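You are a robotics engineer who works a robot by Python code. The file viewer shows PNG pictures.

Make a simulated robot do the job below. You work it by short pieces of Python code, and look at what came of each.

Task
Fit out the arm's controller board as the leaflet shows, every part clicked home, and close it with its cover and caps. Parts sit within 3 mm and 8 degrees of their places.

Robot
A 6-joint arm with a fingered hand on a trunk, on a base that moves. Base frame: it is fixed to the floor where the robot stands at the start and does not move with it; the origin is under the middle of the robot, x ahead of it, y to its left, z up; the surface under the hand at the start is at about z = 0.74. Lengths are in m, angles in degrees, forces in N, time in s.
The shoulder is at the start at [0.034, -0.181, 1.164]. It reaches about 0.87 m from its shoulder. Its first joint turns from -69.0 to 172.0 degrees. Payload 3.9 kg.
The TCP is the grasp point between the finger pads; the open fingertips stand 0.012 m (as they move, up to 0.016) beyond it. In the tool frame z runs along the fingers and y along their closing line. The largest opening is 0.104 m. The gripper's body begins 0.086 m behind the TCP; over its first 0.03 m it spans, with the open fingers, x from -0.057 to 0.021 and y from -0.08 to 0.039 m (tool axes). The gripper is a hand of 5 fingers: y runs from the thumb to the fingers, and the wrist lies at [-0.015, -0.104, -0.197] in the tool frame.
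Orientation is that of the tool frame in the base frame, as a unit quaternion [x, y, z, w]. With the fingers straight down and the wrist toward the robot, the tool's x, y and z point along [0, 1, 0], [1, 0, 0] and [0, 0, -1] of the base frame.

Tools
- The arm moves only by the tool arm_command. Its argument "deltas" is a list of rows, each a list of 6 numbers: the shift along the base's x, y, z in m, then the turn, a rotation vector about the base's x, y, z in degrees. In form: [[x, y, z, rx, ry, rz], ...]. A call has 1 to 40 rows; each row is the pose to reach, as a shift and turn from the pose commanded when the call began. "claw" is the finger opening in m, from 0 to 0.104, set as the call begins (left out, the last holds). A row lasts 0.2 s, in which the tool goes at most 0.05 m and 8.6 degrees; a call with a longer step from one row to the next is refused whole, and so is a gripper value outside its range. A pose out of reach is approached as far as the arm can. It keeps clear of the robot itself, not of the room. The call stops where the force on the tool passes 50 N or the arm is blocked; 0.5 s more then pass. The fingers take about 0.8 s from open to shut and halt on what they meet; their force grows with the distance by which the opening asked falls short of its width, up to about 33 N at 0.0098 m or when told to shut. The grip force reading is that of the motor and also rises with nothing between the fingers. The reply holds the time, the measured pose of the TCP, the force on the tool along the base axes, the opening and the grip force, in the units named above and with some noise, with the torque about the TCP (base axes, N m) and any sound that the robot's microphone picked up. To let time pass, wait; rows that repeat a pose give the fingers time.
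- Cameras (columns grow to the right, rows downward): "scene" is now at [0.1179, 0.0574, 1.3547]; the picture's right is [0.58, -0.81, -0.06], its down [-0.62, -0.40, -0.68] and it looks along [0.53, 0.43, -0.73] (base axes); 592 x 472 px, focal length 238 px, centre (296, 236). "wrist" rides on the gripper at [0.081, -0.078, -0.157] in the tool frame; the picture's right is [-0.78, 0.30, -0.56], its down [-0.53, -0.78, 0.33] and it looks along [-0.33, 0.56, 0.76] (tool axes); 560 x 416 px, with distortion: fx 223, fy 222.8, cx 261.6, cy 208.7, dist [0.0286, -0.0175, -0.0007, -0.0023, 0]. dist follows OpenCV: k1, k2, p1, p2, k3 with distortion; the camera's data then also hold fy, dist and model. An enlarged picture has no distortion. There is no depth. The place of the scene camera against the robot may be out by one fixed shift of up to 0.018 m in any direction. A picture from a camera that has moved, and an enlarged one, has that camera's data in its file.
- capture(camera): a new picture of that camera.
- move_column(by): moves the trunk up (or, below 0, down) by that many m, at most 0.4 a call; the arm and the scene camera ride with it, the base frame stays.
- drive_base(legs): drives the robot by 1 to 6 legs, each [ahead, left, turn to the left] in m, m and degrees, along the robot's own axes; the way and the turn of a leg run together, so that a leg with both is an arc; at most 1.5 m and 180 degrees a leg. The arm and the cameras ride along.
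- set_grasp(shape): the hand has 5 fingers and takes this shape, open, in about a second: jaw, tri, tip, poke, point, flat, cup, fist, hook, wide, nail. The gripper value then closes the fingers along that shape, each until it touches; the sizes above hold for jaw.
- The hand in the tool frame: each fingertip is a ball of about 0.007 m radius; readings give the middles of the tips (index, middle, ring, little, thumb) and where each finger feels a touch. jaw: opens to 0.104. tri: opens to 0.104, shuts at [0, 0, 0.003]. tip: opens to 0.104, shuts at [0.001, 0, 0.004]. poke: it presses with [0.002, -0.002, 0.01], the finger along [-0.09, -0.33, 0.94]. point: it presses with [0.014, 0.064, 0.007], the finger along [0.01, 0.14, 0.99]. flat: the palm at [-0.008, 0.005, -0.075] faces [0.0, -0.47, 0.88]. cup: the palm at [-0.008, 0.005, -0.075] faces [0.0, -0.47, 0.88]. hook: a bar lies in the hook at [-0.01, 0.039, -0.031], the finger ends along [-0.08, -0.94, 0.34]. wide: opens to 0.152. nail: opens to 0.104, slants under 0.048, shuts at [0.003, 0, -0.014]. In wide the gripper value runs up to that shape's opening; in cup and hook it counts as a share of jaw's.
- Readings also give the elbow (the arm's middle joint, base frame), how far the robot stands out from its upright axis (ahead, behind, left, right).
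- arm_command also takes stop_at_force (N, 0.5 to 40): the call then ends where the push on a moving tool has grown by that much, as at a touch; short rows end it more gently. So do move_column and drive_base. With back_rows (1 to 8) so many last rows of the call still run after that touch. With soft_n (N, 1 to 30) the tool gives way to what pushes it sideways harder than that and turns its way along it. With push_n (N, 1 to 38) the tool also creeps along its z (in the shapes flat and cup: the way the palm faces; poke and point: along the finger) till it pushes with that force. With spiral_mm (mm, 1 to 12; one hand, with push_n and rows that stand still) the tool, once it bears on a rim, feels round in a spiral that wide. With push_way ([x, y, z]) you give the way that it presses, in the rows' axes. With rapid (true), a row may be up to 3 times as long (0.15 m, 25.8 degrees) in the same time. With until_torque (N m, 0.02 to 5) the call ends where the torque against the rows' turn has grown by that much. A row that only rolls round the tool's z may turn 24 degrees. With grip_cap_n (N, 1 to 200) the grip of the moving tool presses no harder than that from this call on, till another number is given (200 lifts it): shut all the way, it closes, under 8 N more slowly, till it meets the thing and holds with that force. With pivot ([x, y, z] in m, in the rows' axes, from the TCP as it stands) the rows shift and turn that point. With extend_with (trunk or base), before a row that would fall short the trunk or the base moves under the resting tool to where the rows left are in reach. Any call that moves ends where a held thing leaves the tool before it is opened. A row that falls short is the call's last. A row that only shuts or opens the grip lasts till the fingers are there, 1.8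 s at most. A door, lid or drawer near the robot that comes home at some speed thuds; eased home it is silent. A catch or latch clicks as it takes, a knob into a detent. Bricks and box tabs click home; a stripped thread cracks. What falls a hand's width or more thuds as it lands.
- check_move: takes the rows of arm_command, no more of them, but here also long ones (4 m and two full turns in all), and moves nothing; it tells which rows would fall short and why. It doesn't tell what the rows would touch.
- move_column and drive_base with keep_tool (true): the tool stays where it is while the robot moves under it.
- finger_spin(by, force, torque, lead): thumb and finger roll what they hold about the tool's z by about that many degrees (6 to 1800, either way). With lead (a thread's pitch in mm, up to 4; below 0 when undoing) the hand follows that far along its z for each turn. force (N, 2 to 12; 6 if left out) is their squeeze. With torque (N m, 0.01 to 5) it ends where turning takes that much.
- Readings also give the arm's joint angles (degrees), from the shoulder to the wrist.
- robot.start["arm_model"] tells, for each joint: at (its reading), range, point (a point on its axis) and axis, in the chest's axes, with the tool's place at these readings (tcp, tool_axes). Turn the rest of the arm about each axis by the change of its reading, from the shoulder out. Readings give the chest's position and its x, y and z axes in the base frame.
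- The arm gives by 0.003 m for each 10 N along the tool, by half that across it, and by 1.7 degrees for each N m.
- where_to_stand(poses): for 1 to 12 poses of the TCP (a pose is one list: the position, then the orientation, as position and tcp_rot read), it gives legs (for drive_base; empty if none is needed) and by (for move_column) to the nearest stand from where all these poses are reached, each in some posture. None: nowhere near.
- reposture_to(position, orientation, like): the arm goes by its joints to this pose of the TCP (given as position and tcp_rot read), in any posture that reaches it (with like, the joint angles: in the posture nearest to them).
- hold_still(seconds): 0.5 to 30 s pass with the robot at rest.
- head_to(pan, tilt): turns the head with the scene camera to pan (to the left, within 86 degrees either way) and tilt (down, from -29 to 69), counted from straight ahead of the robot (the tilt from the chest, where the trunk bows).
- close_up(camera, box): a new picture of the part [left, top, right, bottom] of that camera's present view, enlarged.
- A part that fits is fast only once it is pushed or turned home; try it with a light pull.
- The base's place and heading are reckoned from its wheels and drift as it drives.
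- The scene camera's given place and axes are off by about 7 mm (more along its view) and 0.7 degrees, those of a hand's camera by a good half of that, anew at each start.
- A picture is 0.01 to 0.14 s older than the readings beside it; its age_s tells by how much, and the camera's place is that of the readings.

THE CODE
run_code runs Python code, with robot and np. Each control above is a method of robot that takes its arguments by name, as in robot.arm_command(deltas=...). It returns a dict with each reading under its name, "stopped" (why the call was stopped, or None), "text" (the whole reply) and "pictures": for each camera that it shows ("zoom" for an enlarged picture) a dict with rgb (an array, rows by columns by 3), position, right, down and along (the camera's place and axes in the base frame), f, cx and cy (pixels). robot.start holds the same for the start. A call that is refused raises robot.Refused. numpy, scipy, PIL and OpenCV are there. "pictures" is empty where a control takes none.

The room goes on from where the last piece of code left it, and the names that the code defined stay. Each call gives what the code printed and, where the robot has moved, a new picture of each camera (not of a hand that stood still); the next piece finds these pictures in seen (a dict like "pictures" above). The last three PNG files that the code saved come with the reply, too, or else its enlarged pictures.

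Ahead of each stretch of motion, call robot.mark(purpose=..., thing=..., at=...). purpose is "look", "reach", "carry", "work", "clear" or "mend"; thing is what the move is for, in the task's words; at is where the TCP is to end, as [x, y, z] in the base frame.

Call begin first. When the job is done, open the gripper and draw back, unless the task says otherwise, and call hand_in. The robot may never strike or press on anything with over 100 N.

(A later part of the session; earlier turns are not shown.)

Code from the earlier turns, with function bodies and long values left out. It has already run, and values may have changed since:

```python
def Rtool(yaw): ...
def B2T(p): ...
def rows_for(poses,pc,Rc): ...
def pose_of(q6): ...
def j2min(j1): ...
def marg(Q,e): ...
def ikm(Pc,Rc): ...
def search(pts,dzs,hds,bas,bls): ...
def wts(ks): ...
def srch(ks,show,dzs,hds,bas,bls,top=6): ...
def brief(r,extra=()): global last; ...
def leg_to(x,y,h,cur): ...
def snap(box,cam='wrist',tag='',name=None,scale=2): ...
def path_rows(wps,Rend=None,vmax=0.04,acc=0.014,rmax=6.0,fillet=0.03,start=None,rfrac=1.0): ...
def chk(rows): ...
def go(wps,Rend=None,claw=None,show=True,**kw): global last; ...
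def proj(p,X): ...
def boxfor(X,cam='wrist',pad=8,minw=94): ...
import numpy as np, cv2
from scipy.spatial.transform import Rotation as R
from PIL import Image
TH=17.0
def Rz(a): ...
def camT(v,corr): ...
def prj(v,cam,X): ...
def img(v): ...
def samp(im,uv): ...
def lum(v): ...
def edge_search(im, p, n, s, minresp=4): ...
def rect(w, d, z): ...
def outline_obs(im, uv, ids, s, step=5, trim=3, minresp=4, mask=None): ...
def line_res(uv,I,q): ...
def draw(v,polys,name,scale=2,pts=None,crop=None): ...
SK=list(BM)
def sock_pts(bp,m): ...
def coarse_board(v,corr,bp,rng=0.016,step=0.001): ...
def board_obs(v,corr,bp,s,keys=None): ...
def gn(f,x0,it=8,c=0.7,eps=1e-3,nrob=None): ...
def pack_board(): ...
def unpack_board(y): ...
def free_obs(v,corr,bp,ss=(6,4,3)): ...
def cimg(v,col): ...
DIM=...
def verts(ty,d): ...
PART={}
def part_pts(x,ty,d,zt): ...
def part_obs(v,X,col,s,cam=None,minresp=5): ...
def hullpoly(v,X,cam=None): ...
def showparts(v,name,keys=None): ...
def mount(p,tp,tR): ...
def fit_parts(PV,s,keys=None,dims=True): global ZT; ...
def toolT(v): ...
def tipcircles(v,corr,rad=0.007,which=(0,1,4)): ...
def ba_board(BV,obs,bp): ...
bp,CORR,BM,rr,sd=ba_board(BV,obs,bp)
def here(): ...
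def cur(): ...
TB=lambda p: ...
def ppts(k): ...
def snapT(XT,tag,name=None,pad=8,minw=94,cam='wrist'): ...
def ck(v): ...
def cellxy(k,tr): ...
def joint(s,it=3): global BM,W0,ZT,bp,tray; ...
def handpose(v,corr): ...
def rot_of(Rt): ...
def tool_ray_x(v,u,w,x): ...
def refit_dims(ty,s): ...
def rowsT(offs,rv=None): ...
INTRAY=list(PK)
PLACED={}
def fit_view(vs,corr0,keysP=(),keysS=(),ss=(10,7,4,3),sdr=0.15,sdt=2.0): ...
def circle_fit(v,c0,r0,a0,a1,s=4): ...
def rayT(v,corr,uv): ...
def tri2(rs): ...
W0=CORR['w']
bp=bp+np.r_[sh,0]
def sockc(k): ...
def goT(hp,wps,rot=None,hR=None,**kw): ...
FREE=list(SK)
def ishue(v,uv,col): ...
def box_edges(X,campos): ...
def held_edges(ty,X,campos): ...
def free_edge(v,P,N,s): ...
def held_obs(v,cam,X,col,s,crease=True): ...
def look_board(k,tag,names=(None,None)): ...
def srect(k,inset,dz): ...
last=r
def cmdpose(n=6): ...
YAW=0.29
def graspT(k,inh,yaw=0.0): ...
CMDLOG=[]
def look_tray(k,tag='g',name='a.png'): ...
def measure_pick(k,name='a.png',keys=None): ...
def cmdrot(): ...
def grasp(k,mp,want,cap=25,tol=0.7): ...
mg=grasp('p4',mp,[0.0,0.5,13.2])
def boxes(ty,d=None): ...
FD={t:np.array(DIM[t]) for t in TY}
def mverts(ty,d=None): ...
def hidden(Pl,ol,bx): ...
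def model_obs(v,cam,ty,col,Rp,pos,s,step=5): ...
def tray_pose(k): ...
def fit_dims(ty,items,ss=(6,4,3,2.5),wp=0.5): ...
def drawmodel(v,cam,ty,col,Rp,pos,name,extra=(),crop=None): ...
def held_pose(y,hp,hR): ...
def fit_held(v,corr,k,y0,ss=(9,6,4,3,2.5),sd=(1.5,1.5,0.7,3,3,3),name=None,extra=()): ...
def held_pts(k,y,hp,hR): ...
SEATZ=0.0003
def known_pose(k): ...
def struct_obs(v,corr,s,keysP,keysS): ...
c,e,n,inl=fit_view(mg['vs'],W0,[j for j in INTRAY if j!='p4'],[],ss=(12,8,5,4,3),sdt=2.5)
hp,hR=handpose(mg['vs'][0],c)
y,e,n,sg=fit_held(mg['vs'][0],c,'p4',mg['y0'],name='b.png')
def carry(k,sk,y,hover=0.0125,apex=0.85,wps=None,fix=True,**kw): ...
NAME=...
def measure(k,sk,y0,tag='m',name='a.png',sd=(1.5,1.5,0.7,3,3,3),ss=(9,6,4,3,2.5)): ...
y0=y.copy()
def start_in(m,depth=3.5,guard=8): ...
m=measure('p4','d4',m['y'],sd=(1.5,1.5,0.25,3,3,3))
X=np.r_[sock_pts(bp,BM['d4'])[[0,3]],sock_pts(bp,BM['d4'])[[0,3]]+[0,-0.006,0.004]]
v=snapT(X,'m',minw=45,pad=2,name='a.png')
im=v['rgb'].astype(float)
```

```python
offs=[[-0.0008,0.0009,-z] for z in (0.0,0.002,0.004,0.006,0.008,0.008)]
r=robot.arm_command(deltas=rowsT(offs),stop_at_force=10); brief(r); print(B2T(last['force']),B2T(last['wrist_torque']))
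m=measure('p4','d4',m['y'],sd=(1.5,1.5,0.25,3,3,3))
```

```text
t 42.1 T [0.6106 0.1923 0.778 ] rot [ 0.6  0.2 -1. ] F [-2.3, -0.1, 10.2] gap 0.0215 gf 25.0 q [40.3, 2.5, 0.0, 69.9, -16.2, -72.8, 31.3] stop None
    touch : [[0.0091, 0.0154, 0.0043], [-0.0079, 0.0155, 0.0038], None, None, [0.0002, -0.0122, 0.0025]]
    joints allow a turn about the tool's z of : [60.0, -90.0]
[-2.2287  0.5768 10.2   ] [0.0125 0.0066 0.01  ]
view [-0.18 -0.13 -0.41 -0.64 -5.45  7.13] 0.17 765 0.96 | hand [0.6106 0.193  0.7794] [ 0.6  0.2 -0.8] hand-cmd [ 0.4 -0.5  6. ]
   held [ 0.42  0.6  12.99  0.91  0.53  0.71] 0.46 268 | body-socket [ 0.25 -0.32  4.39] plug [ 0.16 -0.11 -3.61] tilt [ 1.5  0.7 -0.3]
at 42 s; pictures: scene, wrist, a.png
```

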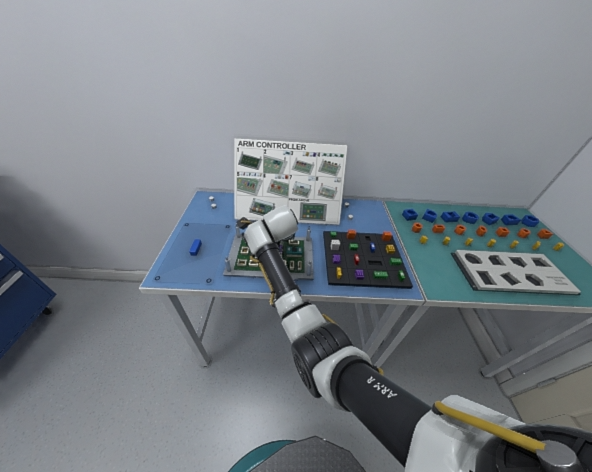

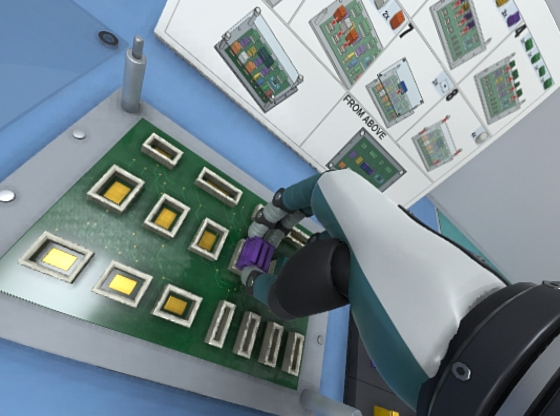

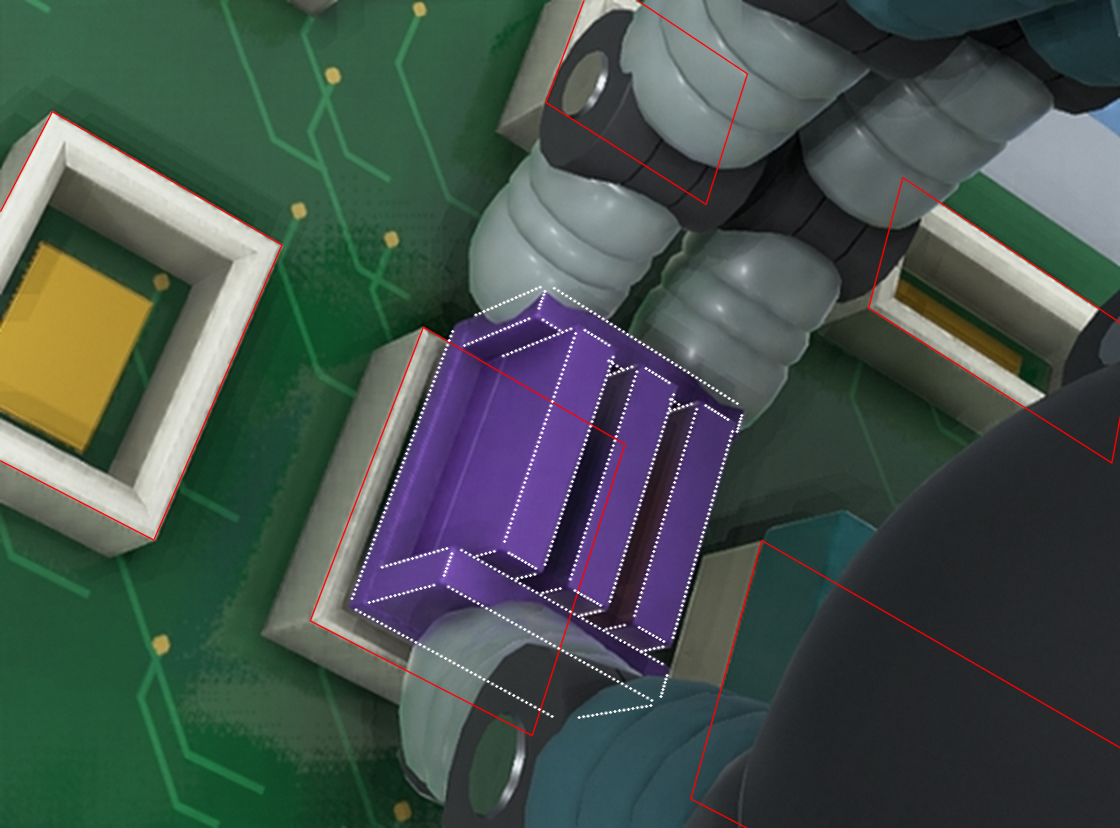

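```python
def press(m,F=20,lat=(0,0),ease=True,guard=32):
    """press to about F newtons on the seat, then ease the load off"""
    zseat=m['hp'][2]-m['err'][2]*1e-3+0.0002
    dz=zseat-0.0007*F-m['cp'][2]; n=max(2,int(np.ceil(-dz/0.003)))
    offs=[[lat[0],lat[1],z] for z in np.linspace(0,dz,n+1)[1:]]; offs+=[offs[-1]]
    if ease:
        up=zseat-0.0018-m['cp'][2]; offs+=[[lat[0],lat[1],z] for z in np.linspace(dz,up,4)[1:]]
    r=robot.arm_command(deltas=rowsT(offs),stop_at_force=guard); brief(r); print('F table',B2T(r['force']).round(1)); return r
r=press(m,lat=(-0.0005,0))
m=measure('p4','d4',m['y'],sd=(1.5,1.5,0.5,3,3,3))
```

```text
t 44.2 T [0.6116 0.194  0.7757] rot [ 0.5  0.3 -0.7] F [-0.1, 1.2, 3.7] gap 0.0231 gf 25.0 q [40.2, 2.5, 0.0, 69.7, -16.2, -72.7, 31.4] stop None
    touch : [[0.0087, 0.0144, 0.0025], [-0.0073, 0.0142, 0.0027], None, None, [-0.0001, -0.0129, 0.0021]]
    joints allow a turn about the tool's z of : [60.0, -90.0]
    heard : snap
F table [0.3 1.2 3.7]
view [-0.34 -0.07 -0.32  0.94 -3.62  6.31] 0.17 795 0.96 | hand [0.6109 0.1932 0.7754] [ 0.5  0.5 -0.8] hand-cmd [ 1.5 -0.5  2.2]
   held [ 0.7  -0.11 12.28 -0.13  0.09  0.48] 0.43 262 | body-socket [-0.24  0.17  1.11] plug [-0.32  0.23 -6.89] tilt [ 0.4  0.6 -0.6]
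at 44 s; pictures: scene, wrist, a.png
```

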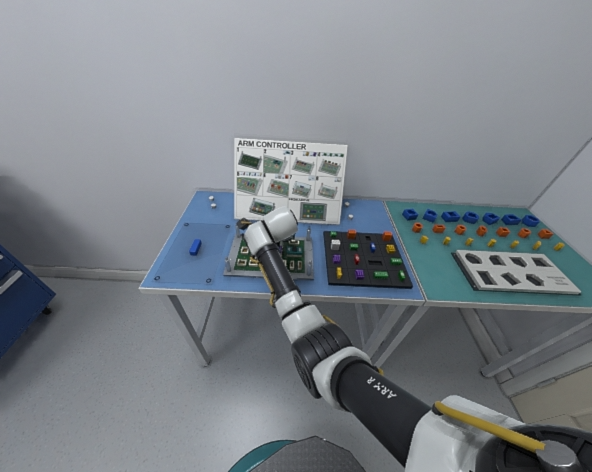

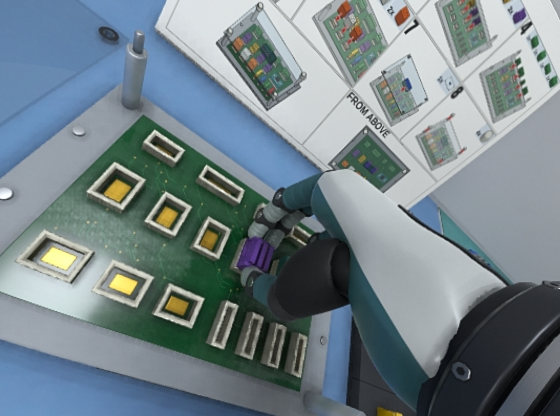

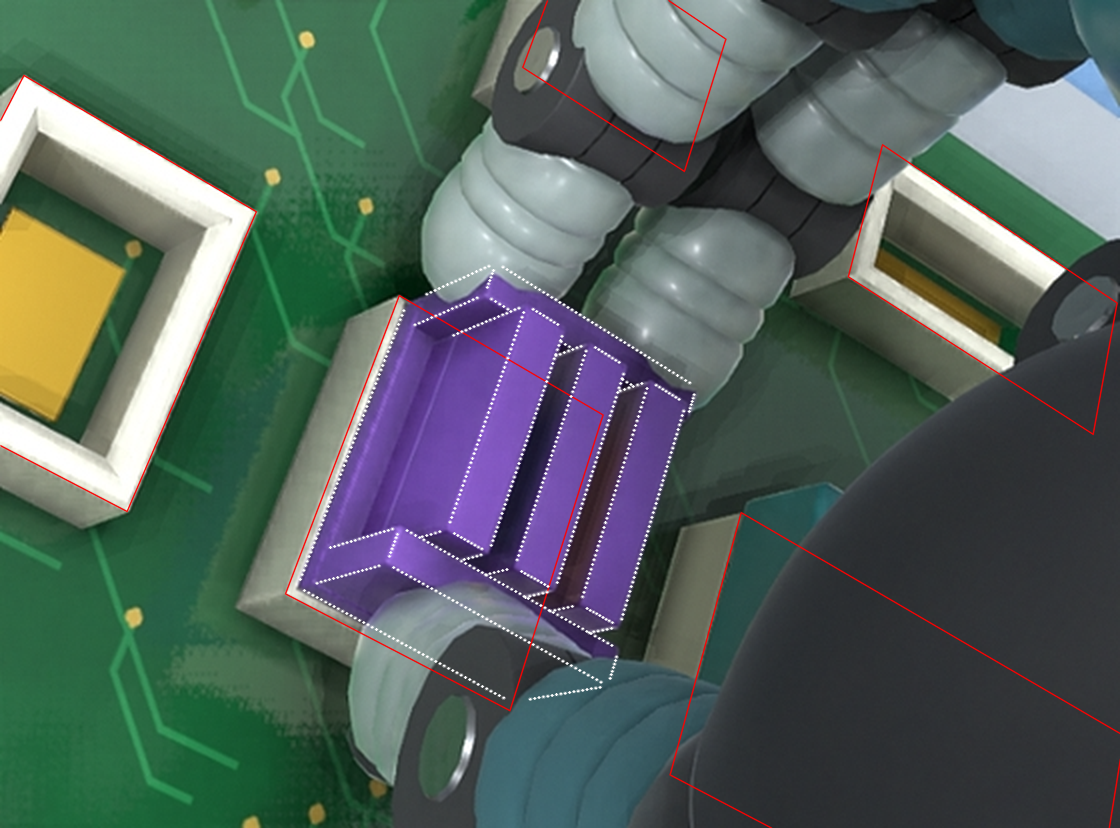

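```python
SEATZ=0.0007
def done(k,sk): FREE.remove(sk); PLACED[k]=sk
def reach(k,want,claw,apex=0.845,bias=(0,0.0011,0),wps=None,yaw=0.0,fil=0.05):
    g,Rg=graspT(k,want,yaw); g=g+np.array(bias)
    robot.mark(purpose='reach',thing=NAME[k]+' in the tray',at=[float(x) for x in TB(g)])
    cp_,_,_=cmdpose(); hR=cmdrot()
    W=[np.r_[cp_[:2],apex]]+(wps or [])+[np.r_[g[:2],apex],g]
    rows=path_rows([TB(w) for w in W],None,start=(TB(cp_),Rz(TH)@hR),fillet=[fil]*len(W))
    rv=TB(np.degrees(R.from_matrix(Rg@hR.T).as_rotvec())); n=len(rows)
    for i,row in enumerate(rows): row[3:]=[float(x) for x in rv*np.clip((i-1)/(n-5),0,1)]
    c=chk(rows)
    if 'every row' not in c: raise RuntimeError(c)
    r=robot.arm_command(deltas=rows,claw=claw); brief(r); print(r['fingertips']); return r
done('p4','d4')
r=reach('p3',[0.0,0.7,13.3],0.038)
mp=measure_pick('p3')
```

```text
t 47.3 T [ 0.5249 -0.0689  0.7672] rot [0.2 0.5 0.2] F [0.5, 0.3, 0.4] gap 0.0382 gf 0.0 q [-5.9, 51.4, 0.0, 108.4, 22.4, -65.5, 51.0] stop None
    joints allow a turn about the tool's z of : [90.0, -130.0]
[[0.0087, 0.0269, 0.0041], [-0.0085, 0.026, 0.0029], [-0.0252, -0.0062, -0.0554], [-0.036, -0.0084, -0.0625], [0.0004, -0.0261, 0.0021]]
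view [-0.2  -0.06 -0.31  0.86 -4.96  6.2 ] 0.49 1073 0.79 | hand [ 0.5258 -0.0694  0.7675] [0.1 0.3 0.2] part in tool [ 0.8   2.38 12.32] hand-cmd [-1.5 -2.  -1. ]
at 47 s; pictures: scene, wrist, a.png
```

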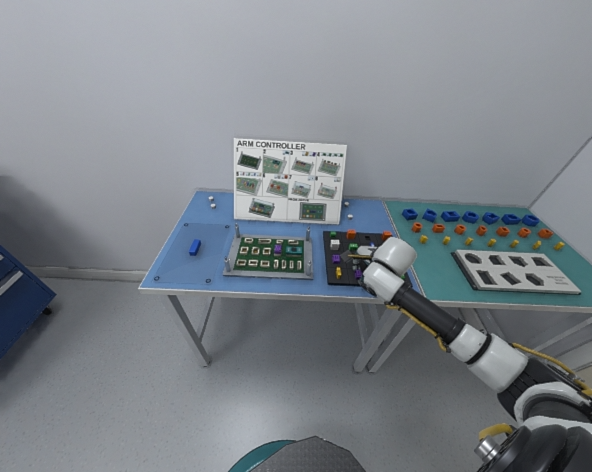

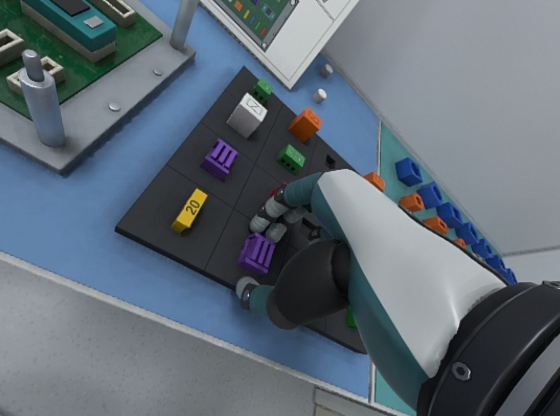

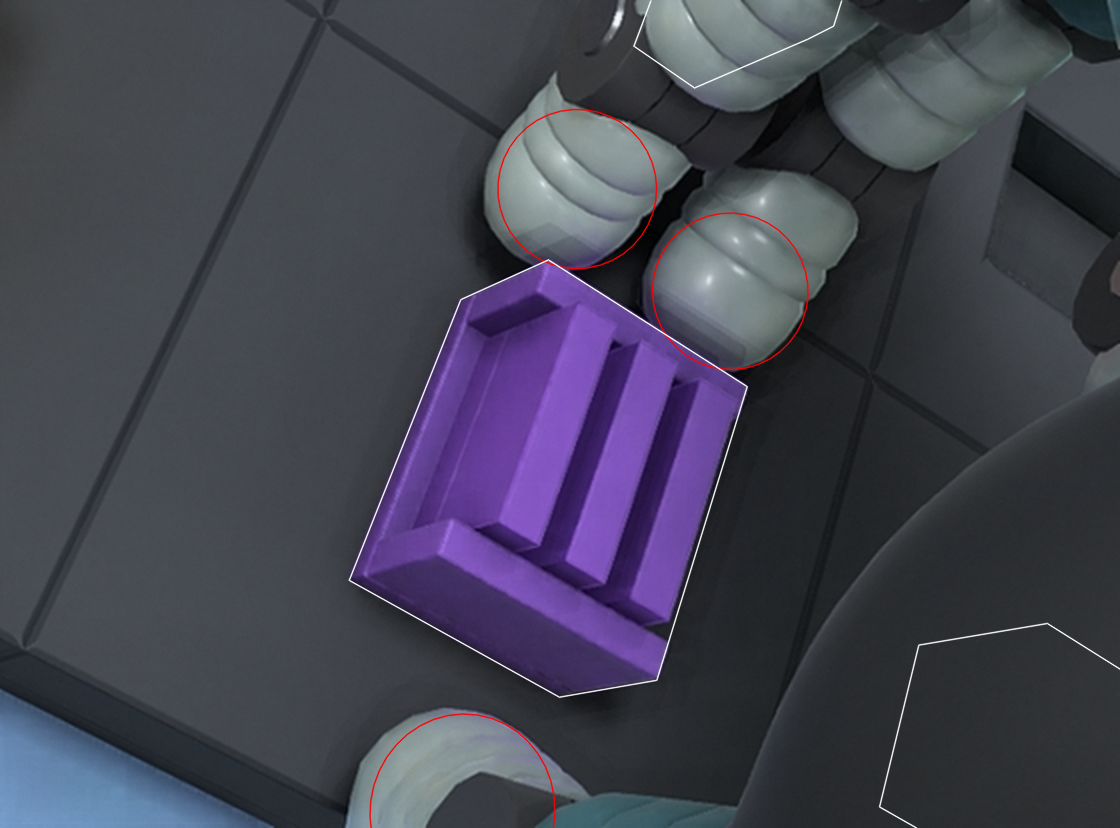

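```python
def grasp(k,mp,want,cap=25,tol=0.9):
    d=mp['hR']@(mp['inh']-np.array(want))*1e-3
    if abs(d[1])>tol*1e-3 or abs(d[2])>1.6e-3:
        print('shift',(d*1e3).round(1)); r=robot.arm_command(deltas=rowsT([d])); d=d*0
    r=robot.arm_command(deltas=rowsT([d,d]),claw=0.0,grip_cap_n=cap); brief(r); print(r['fingertips'])
    m=measure_pick(k,name=None,keys=[j for j in INTRAY if j!=k] if len(INTRAY)>3 else INTRAY)
    y0=np.r_[m['inh'],0,0,YAW-rot_of(m['hR'])[2]]
    y,e,n,sg=fit_held(m['vs'][0],m['c'],k,y0,name='b.png',sd=(1.0,1.0,0.2,2,2,2),ss=(6,4,3,2.5))
    print('   held fit',y.round(2),'diff',(y-y0).round(2),round(e,2),n)
    m.update(y0=y0,y=y); return m
mg=grasp('p3',mp,[0.6,0.8,13.0])
t=last.get('touch'); assert t and t[0] and t[1] and t[4]
r=carry('p3','d3',mg['y'])
m=measure('p3','d3',mg['y'],sd=(1.5,1.5,0.25,3,3,3))
```

```text
t 48.2 T [ 0.5277 -0.0676  0.7694] rot [0.2 0.3 0.2] F [1.3, 0.2, 1.4] gap 0.0205 gf 17.9 q [-5.3, 51.3, 0.0, 108.2, 22.5, -65.8, 50.6] stop None
    touch : [[0.0087, 0.0127, 0.0049], [-0.0081, 0.0128, 0.0048], None, None, [0.0013, -0.0134, 0.0023]]
    joints allow a turn about the tool's z of : [90.0, -120.0]
[[0.0086, 0.0189, 0.0056], [-0.0081, 0.0186, 0.0054], [-0.0252, -0.0062, -0.0554], [-0.036, -0.0084, -0.0625], [0.0011, -0.0201, 0.0031]]
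view [-0.19  0.04 -0.28  0.21 -4.03  6.62] 0.48 850 0.72 | hand [ 0.5287 -0.069   0.7689] [-0.   0.1  0.3] part in tool [ 0.45 -0.61 13.81] hand-cmd [-0.1 -2.2 -0.5]
   held fit [ 0.13 -0.95 13.72 -0.06 -3.25 -0.  ] diff [-0.32 -0.33 -0.09 -0.06 -3.25 -0.02] 0.25 326
t 51.5 T [0.6133 0.2306 0.787 ] rot [-0.   3.3  0.5] F [-0.6, 0.6, -0.2] gap 0.0191 gf 24.7 q [46.3, -0.7, 0.0, 62.4, -17.7, -73.9, 31.0] stop None
    touch : [[0.0073, 0.013, 0.0051], [-0.0087, 0.0133, 0.0041], None, None, [0.0002, -0.0151, 0.0021]]
    joints allow a turn about the tool's z of : [50.0, -80.0]
view [-0.27 -0.19 -0.39  0.44 -3.64  5.55] 0.16 681 0.96 | hand [0.613  0.2309 0.7872] [0.1 3.1 0.7] hand-cmd [ 0.4 -0.8 -1.2]
   held [-1.32 -0.34 13.53 -1.85 -3.01  0.55] 0.47 244 | body-socket [ 1.25 -2.25 11.64] plug [ 1.24 -2.49  3.64] tilt [-1.7  0.1  1. ]
at 51 s; pictures: scene, wrist, b.png, a.png
```

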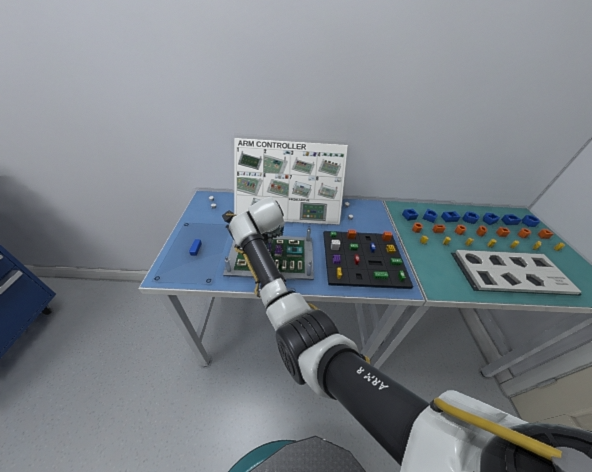

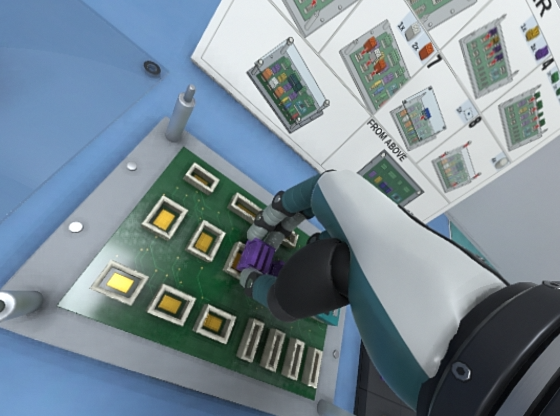

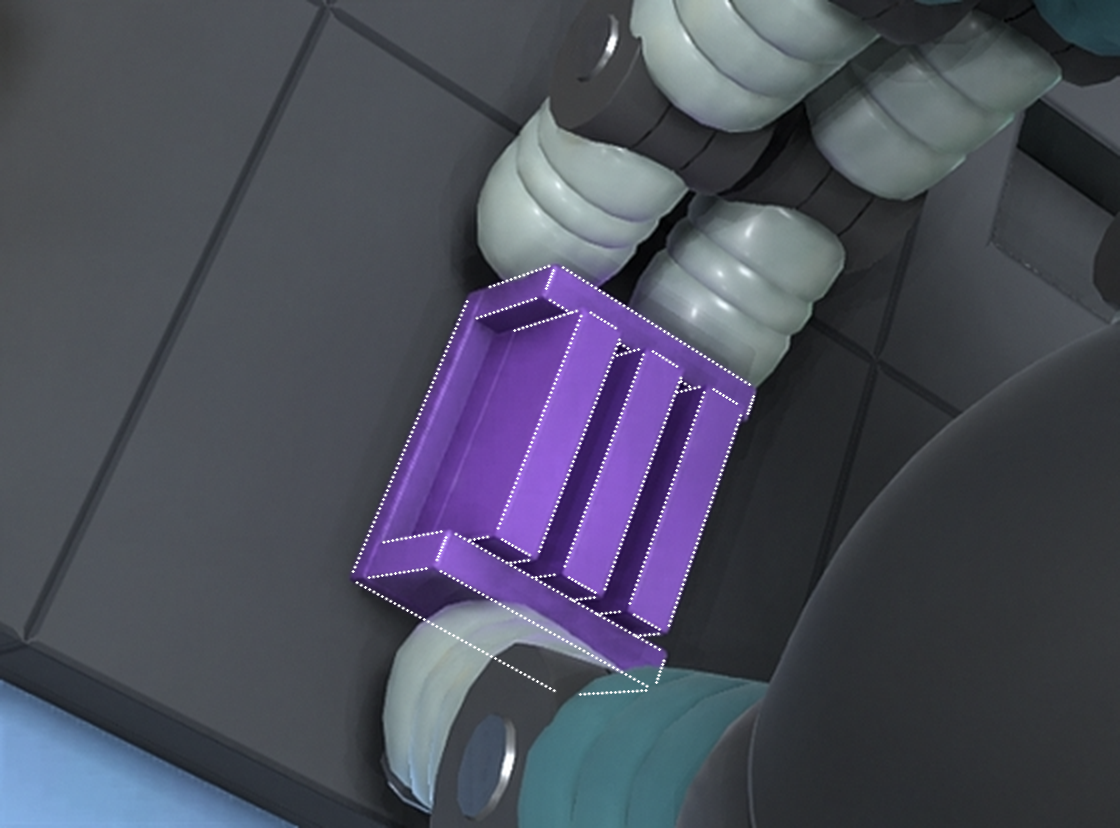

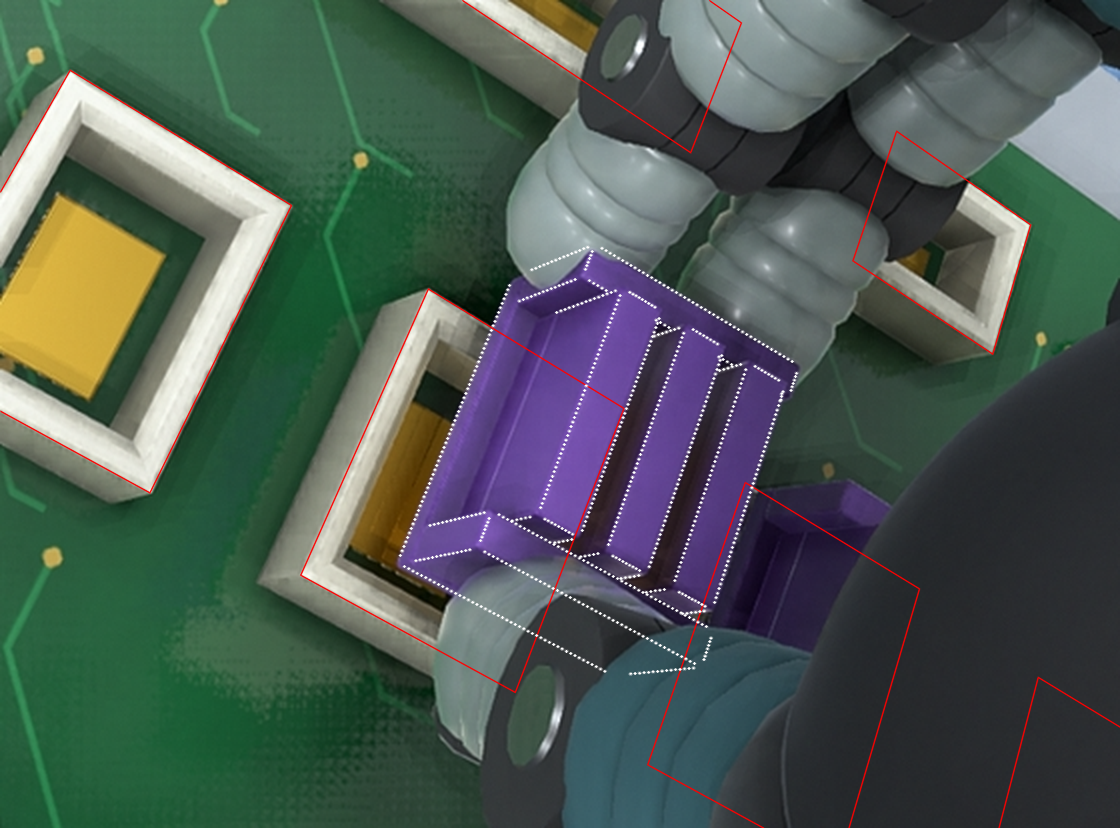

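```python
def start_in(m,depth=6,guard=12,ss=(0.3,-0.6),aim=(0,0.15)):
    """centre the plug, straighten the part and lower it into the socket's mouth"""
    off=(m['hp']-m['cp'])*1e3
    e=(m['plug']+np.r_[0.5*(np.array(ss)-off[:2])-np.array(aim),0])*1e-3; dz=-(e[2]+depth*1e-3)
    rv=-m['tilt']*(np.abs(m['tilt'])>1.2)
    piv=m['hR']@m['y'][:3]*1e-3+[0,0,-0.008]
    robot.mark(purpose='work',thing=NAME[m['k']]+' into its socket',at=[float(x) for x in TB(m['hp']-m['err']*1e-3)])
    first=min(0.001,max(0,e[2]-0.002)); n=int(np.ceil(-(dz+first)/0.0022))
    rows=[[float(x) for x in np.r_[TB([-e[0],-e[1],z]),TB(rv)]] for z in np.linspace(-first,dz,n+1)]
    r=robot.arm_command(deltas=rows,pivot=[float(x) for x in TB(piv)],stop_at_force=guard); brief(r); print('F table',B2T(r['force']).round(1)); return r
SD=(1.5,1.5,0.25,3,3,3)
r=start_in(m)
m=measure('p3','d3',m['y'],sd=SD)
```

```text
t 52.8 T [0.6125 0.2338 0.7815] rot [1.6 2.9 0.7] F [1.5, 1.1, 3.7] gap 0.0194 gf 25.4 q [45.5, -0.4, 0.0, 62.8, -16.4, -72.7, 31.6] stop None
    touch : [[0.0076, 0.0132, 0.0052], [-0.0092, 0.0136, 0.0043], None, None, [0.0001, -0.0142, 0.0022]]
    joints allow a turn about the tool's z of : [50.0, -80.0]
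F table [1.8 0.6 3.7]
view [-0.2  -0.11 -0.31  0.17 -3.08  8.15] 0.15 666 0.97 | hand [0.6121 0.2329 0.7815] [1.7 3.  0.7] hand-cmd [ 0.8 -0.8  2.5]
   held [-1.58 -0.12 13.36 -2.36 -2.95  0.58] 0.37 237 | body-socket [ 0.55 -0.14  6.06] plug [ 0.55 -0.22 -1.94] tilt [-0.6  0.   1. ]
at 53 s; pictures: scene, wrist, a.png
```

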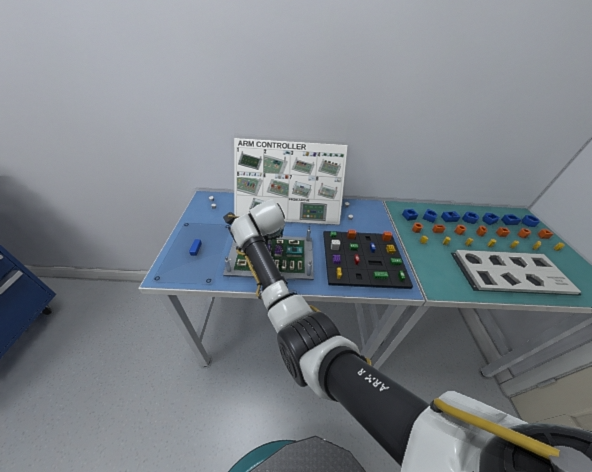

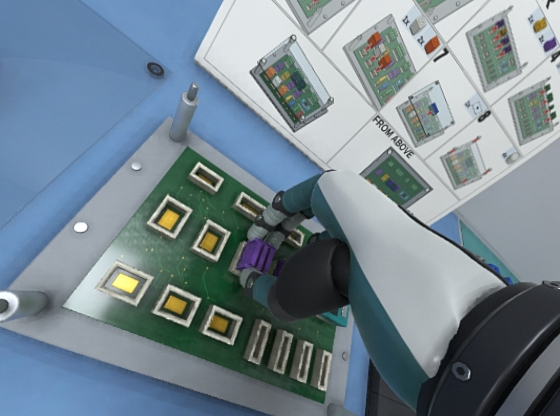

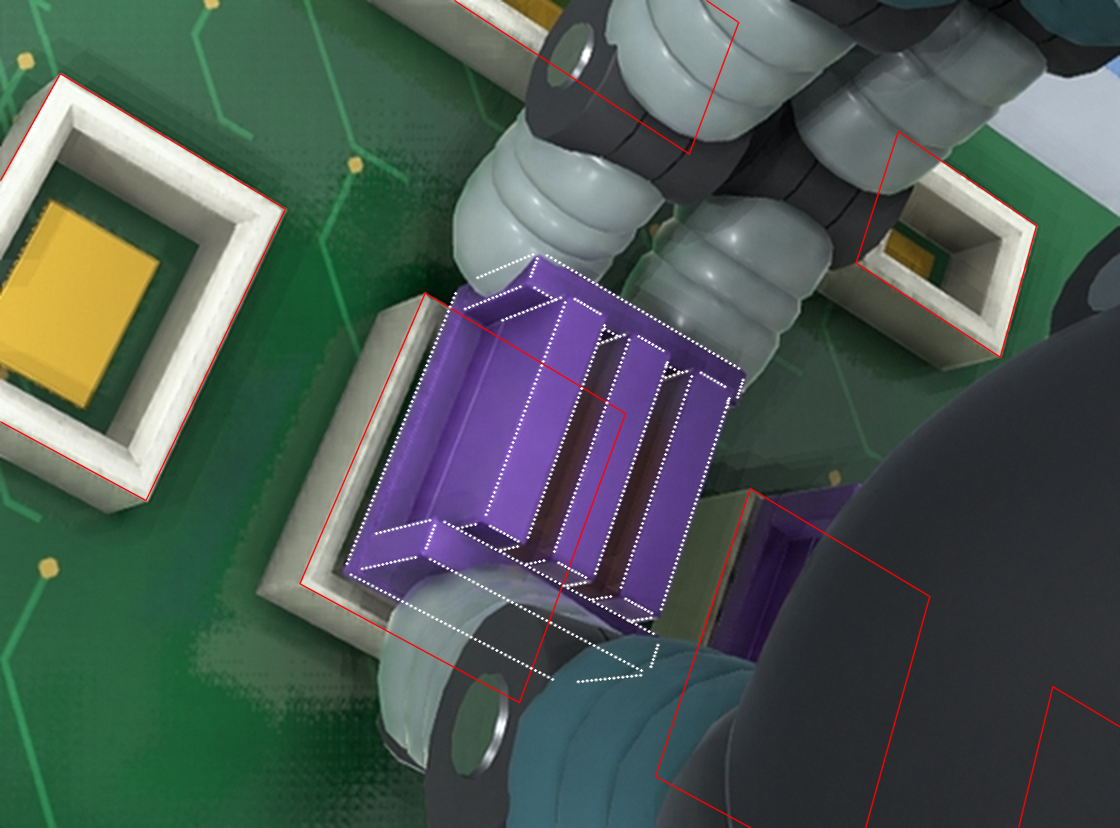

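```python
r=press(m,F=21)
m=measure('p3','d3',m['y'],sd=(1.5,1.5,0.5,3,3,3))
```

```text
t 55.5 T [0.6134 0.2339 0.776 ] rot [1.8 3.  0.5] F [1.9, 2.6, 2.4] gap 0.0199 gf 25.1 q [45.2, -0.3, 0.0, 62.1, -16.3, -71.7, 31.9] stop None
    touch : [[0.0063, 0.012, 0.0044], [-0.0089, 0.0127, 0.0043], None, None, [-0.0009, -0.0155, 0.0021]]
    joints allow a turn about the tool's z of : [50.0, -80.0]
    heard : snap
F table [2.6 1.9 2.4]
view [-0.26 -0.18 -0.27 -0.3  -4.12  6.76] 0.14 675 0.96 | hand [0.6127 0.2327 0.7749] [1.8 3.  0.7] hand-cmd [ 0.9 -0.7  1.9]
   held [-1.42 -1.17 12.53 -1.33 -3.    1.09] 0.59 251 | body-socket [ 0.19 -0.17  0.37] plug [ 0.19 -0.1  -7.63] tilt [ 0.5 -0.1  1.5]
at 56 s; pictures: scene, wrist, a.png
```

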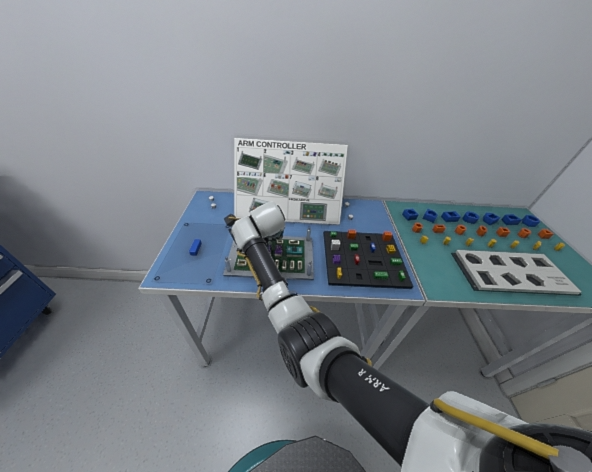

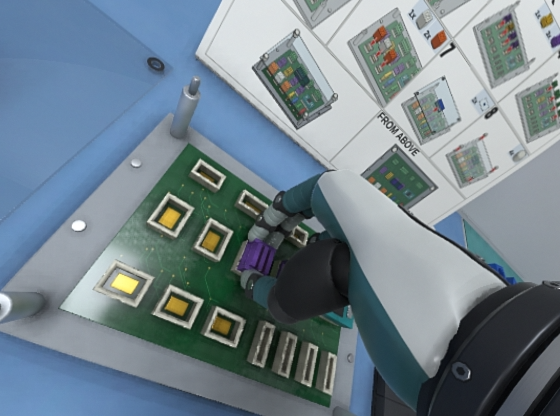

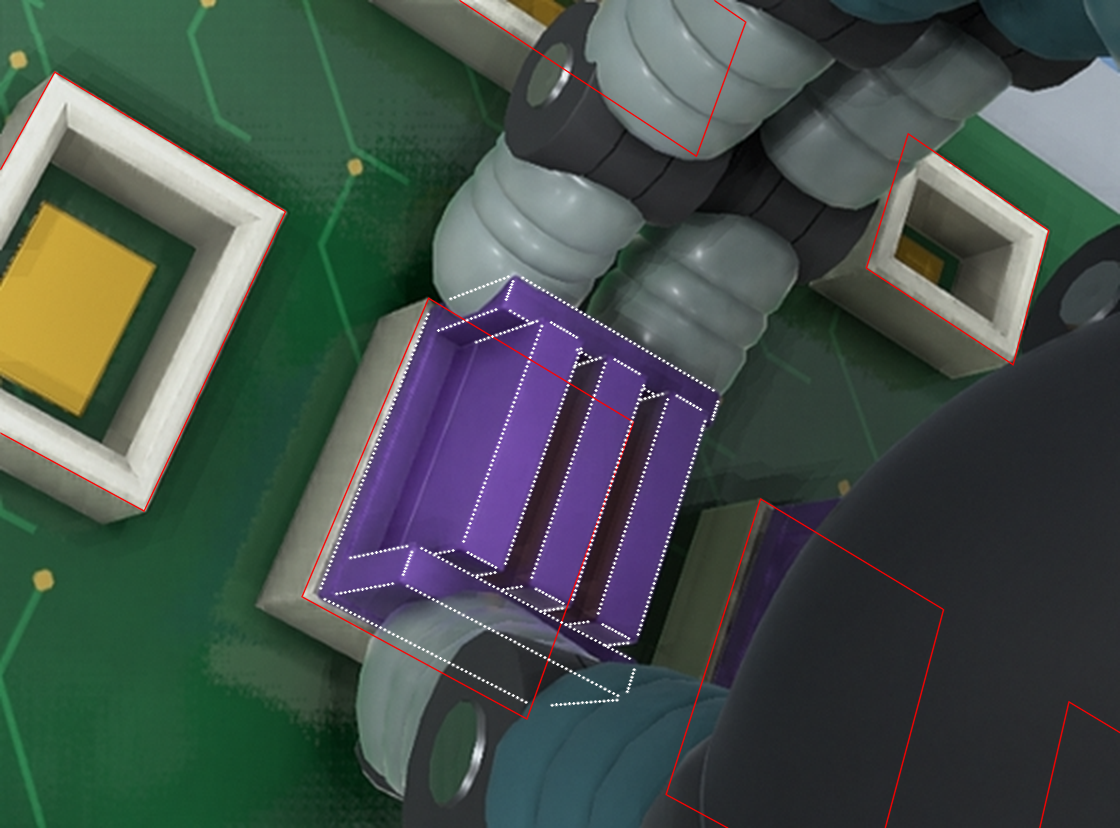

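```python
done('p3','d3')
r=reach('yd',[0.4,0.8,13.0],0.037,bias=(0.0003,0.0016,0.0004))
mp=measure_pick('yd')
def front_check(name='c.png',ks=None):
    X=np.concatenate([sock_pts(bp,BM[k]) for k in (ks or SK)]); v=snapT(np.r_[X,X+[0,0,0.02]],'s1',cam='scene',minw=50,pad=3,name=name); return v
_=front_check(ks=['d2','mc'])
```

```text
t 59.3 T [ 0.6471 -0.1978  0.7681] rot [0.1 0.5 0.4] F [0.3, 0.3, -0.4] gap 0.0361 gf 0.0 q [18.1, 53.3, 0.0, 69.3, 41.0, -54.7, 17.3] stop None
    joints allow a turn about the tool's z of : [80.0, -40.0]
[[0.0085, 0.0258, 0.0038], [-0.0093, 0.0262, 0.0034], [-0.0249, -0.0071, -0.0547], [-0.0368, -0.0079, -0.0626], [-0.0002, -0.0277, 0.003]]
view [-0.15 -0.01 -0.19  1.3  -3.76  7.04] 0.46 777 0.74 | hand [ 0.6471 -0.1987  0.7684] [-0.1  0.4  0.4] part in tool [-1.31  1.74 13.24] hand-cmd [-0.9  0.1 -0.2]
at 59 s; pictures: scene, wrist, a.png, c.png
```

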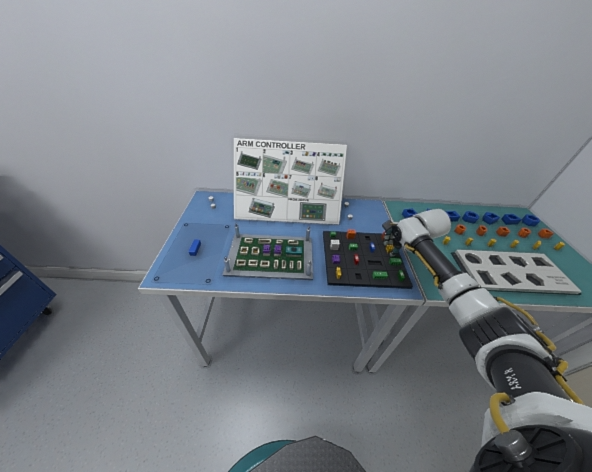

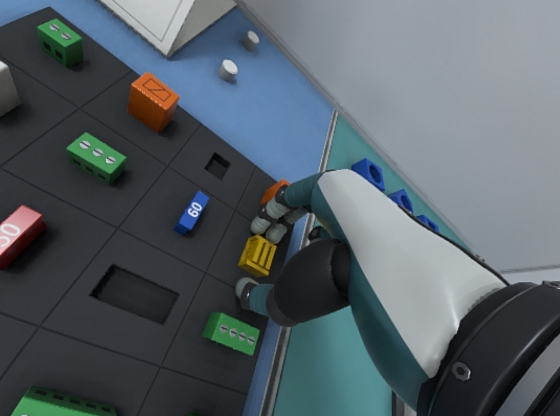

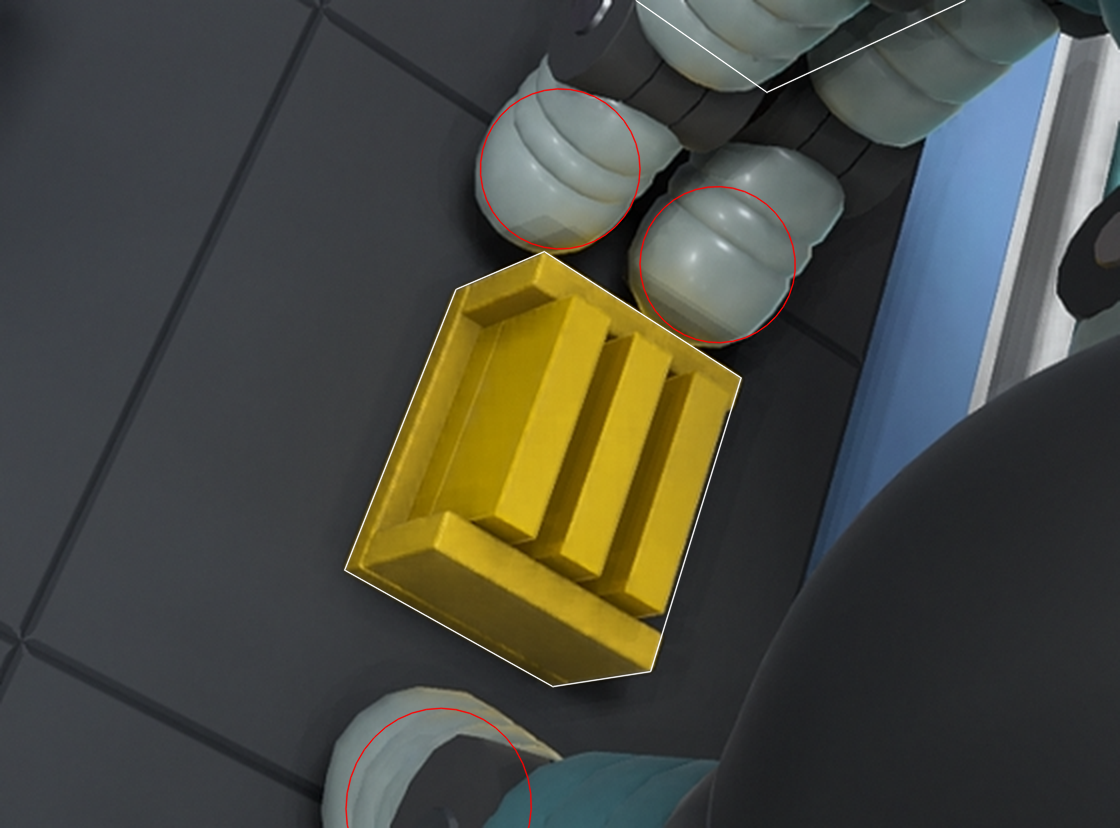

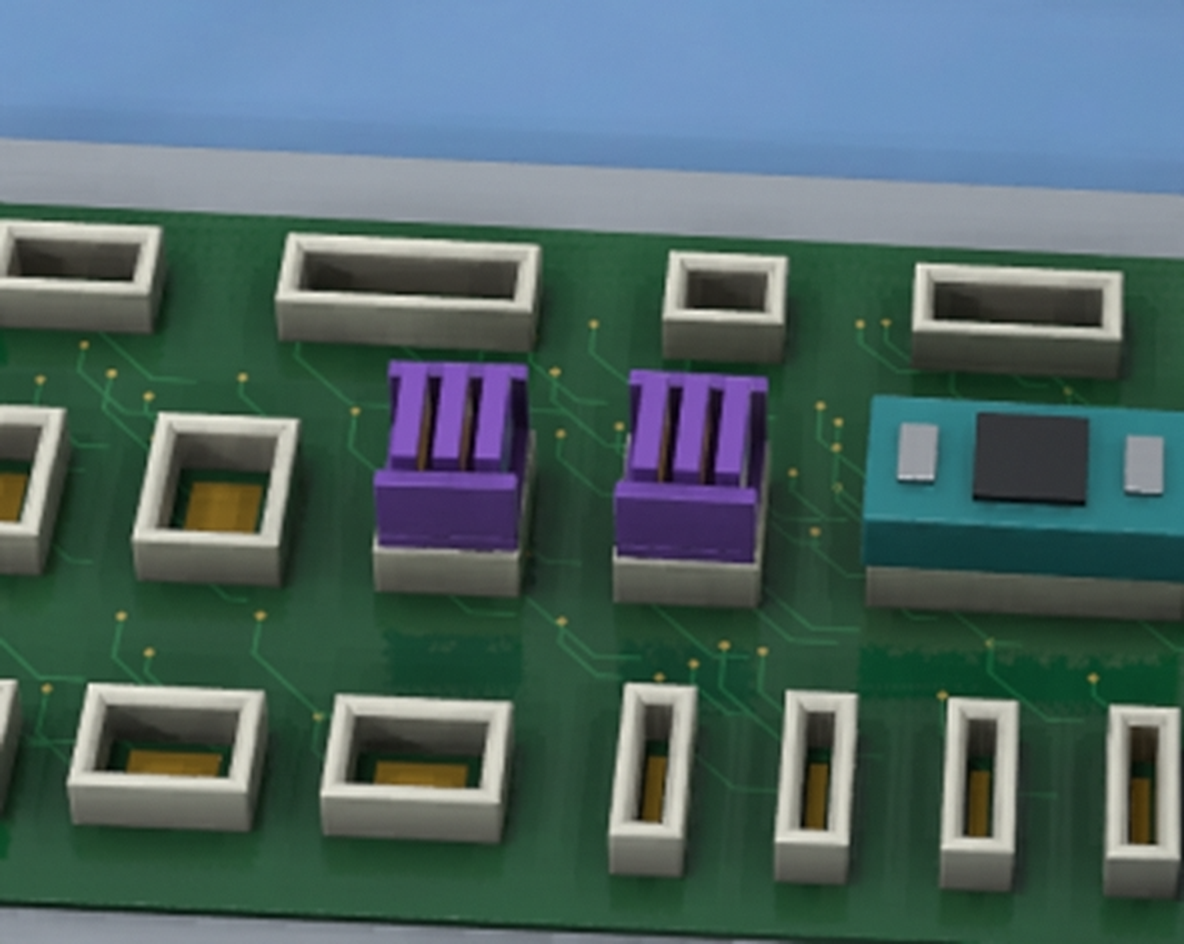

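```python
def grasp(k,mp,want,cap=25,tol=0.9):
    d=mp['hR']@(mp['inh']-np.array(want))*1e-3
    if abs(d[2])>0.004:
        n=int(np.ceil(-d[2]/0.005)); offs=[[d[0],d[1],d[2]*f] for f in np.linspace(0,1,n+1)[1:]]
        r=robot.arm_command(deltas=rowsT(offs)); d=d*0
    elif abs(d[1])>tol*1e-3 or abs(d[2])>1.6e-3:
        print('shift',(d*1e3).round(1)); r=robot.arm_command(deltas=rowsT([d])); d=d*0
    r=robot.arm_command(deltas=rowsT([d,d,d]),claw=0.0,grip_cap_n=cap); brief(r); print(r['fingertips'])
    m=measure_pick(k,name=None,keys=[j for j in INTRAY if j!=k] if len(INTRAY)>3 else INTRAY)
    y0=np.r_[m['inh'],0,0,YAW-rot_of(m['hR'])[2]]
    y,e,n,sg=fit_held(m['vs'][0],m['c'],k,y0,name='b.png',sd=(1.0,1.0,0.2,2,2,2),ss=(6,4,3,2.5))
    print('   held fit',y.round(2),'diff',(y-y0).round(2),round(e,2),n)
    m.update(y0=y0,y=y); return m
mg=grasp('yd',mp,[0.1,1.3,13.0])
t=last.get('touch'); assert t and t[0] and t[1] and t[4]
r=carry('yd','d2',mg['y'])
m=measure('yd','d2',mg['y'],sd=SD)
```

```text
shift [ 0.4 -1.4 -0.2]
t 61.8 T [ 0.648  -0.1999  0.7676] rot [-0.1  0.5  0.4] F [0.8, 0.9, 0.3] gap 0.0195 gf 24.9 q [18.2, 53.2, 0.0, 69.0, 41.0, -54.6, 17.0] stop None
    mean force : [0.61, 0.37, 0.09]
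    touch : [[0.0084, 0.0142, 0.0041], [-0.0088, 0.0138, 0.0037], None, None, [0.0009, -0.0133, 0.0035]]
    joints allow a turn about the tool's z of : [80.0, -40.0]
[[0.0087, 0.0188, 0.0043], [-0.0082, 0.0191, 0.0044], [-0.0255, -0.0076, -0.0629], [-0.0355, -0.0086, -0.0673], [-0.0003, -0.0174, 0.0033]]
view [-0.06 -0.44 -0.25  0.66 -2.72  7.47] 0.63 567 0.66 | hand [ 0.6479 -0.1999  0.7675] [0.2 0.5 0.5] part in tool [-0.11  0.97 12.39] hand-cmd [-0.8  0.5 -1.3]
   held fit [-0.63  0.27 12.28 -1.62 -0.28 -0.28] diff [-0.51 -0.7  -0.11 -1.62 -0.28 -0.06] 0.25 320
t 66.0 T [0.6104 0.271  0.7861] rot [2.  0.  0.7] F [-0.9, 0.2, -0.1] gap 0.0192 gf 25.3 q [46.9, -4.6, 0.0, 59.5, -22.4, -69.2, 34.8] stop None
    touch : [[0.0081, 0.0135, 0.0039], [-0.0095, 0.0134, 0.0038], None, None, [-0.0003, -0.0133, 0.0026]]
    joints allow a turn about the tool's z of : [50.0, -80.0]
view [-0.31 -0.09 -0.37  0.45 -4.47  6.05] 0.2 534 0.96 | hand [0.6093 0.2706 0.7863] [1.7 0.3 0.7] hand-cmd [-1.1  0.2 -0.3]
   held [-0.49 -0.09 12.14 -1.96 -0.11  0.01] 0.26 313 | body-socket [-1.42  0.61 12.07] plug [-1.43  0.57  4.07] tilt [-0.2  0.1  0.4]
at 66 s; pictures: scene, wrist, b.png, a.png
```

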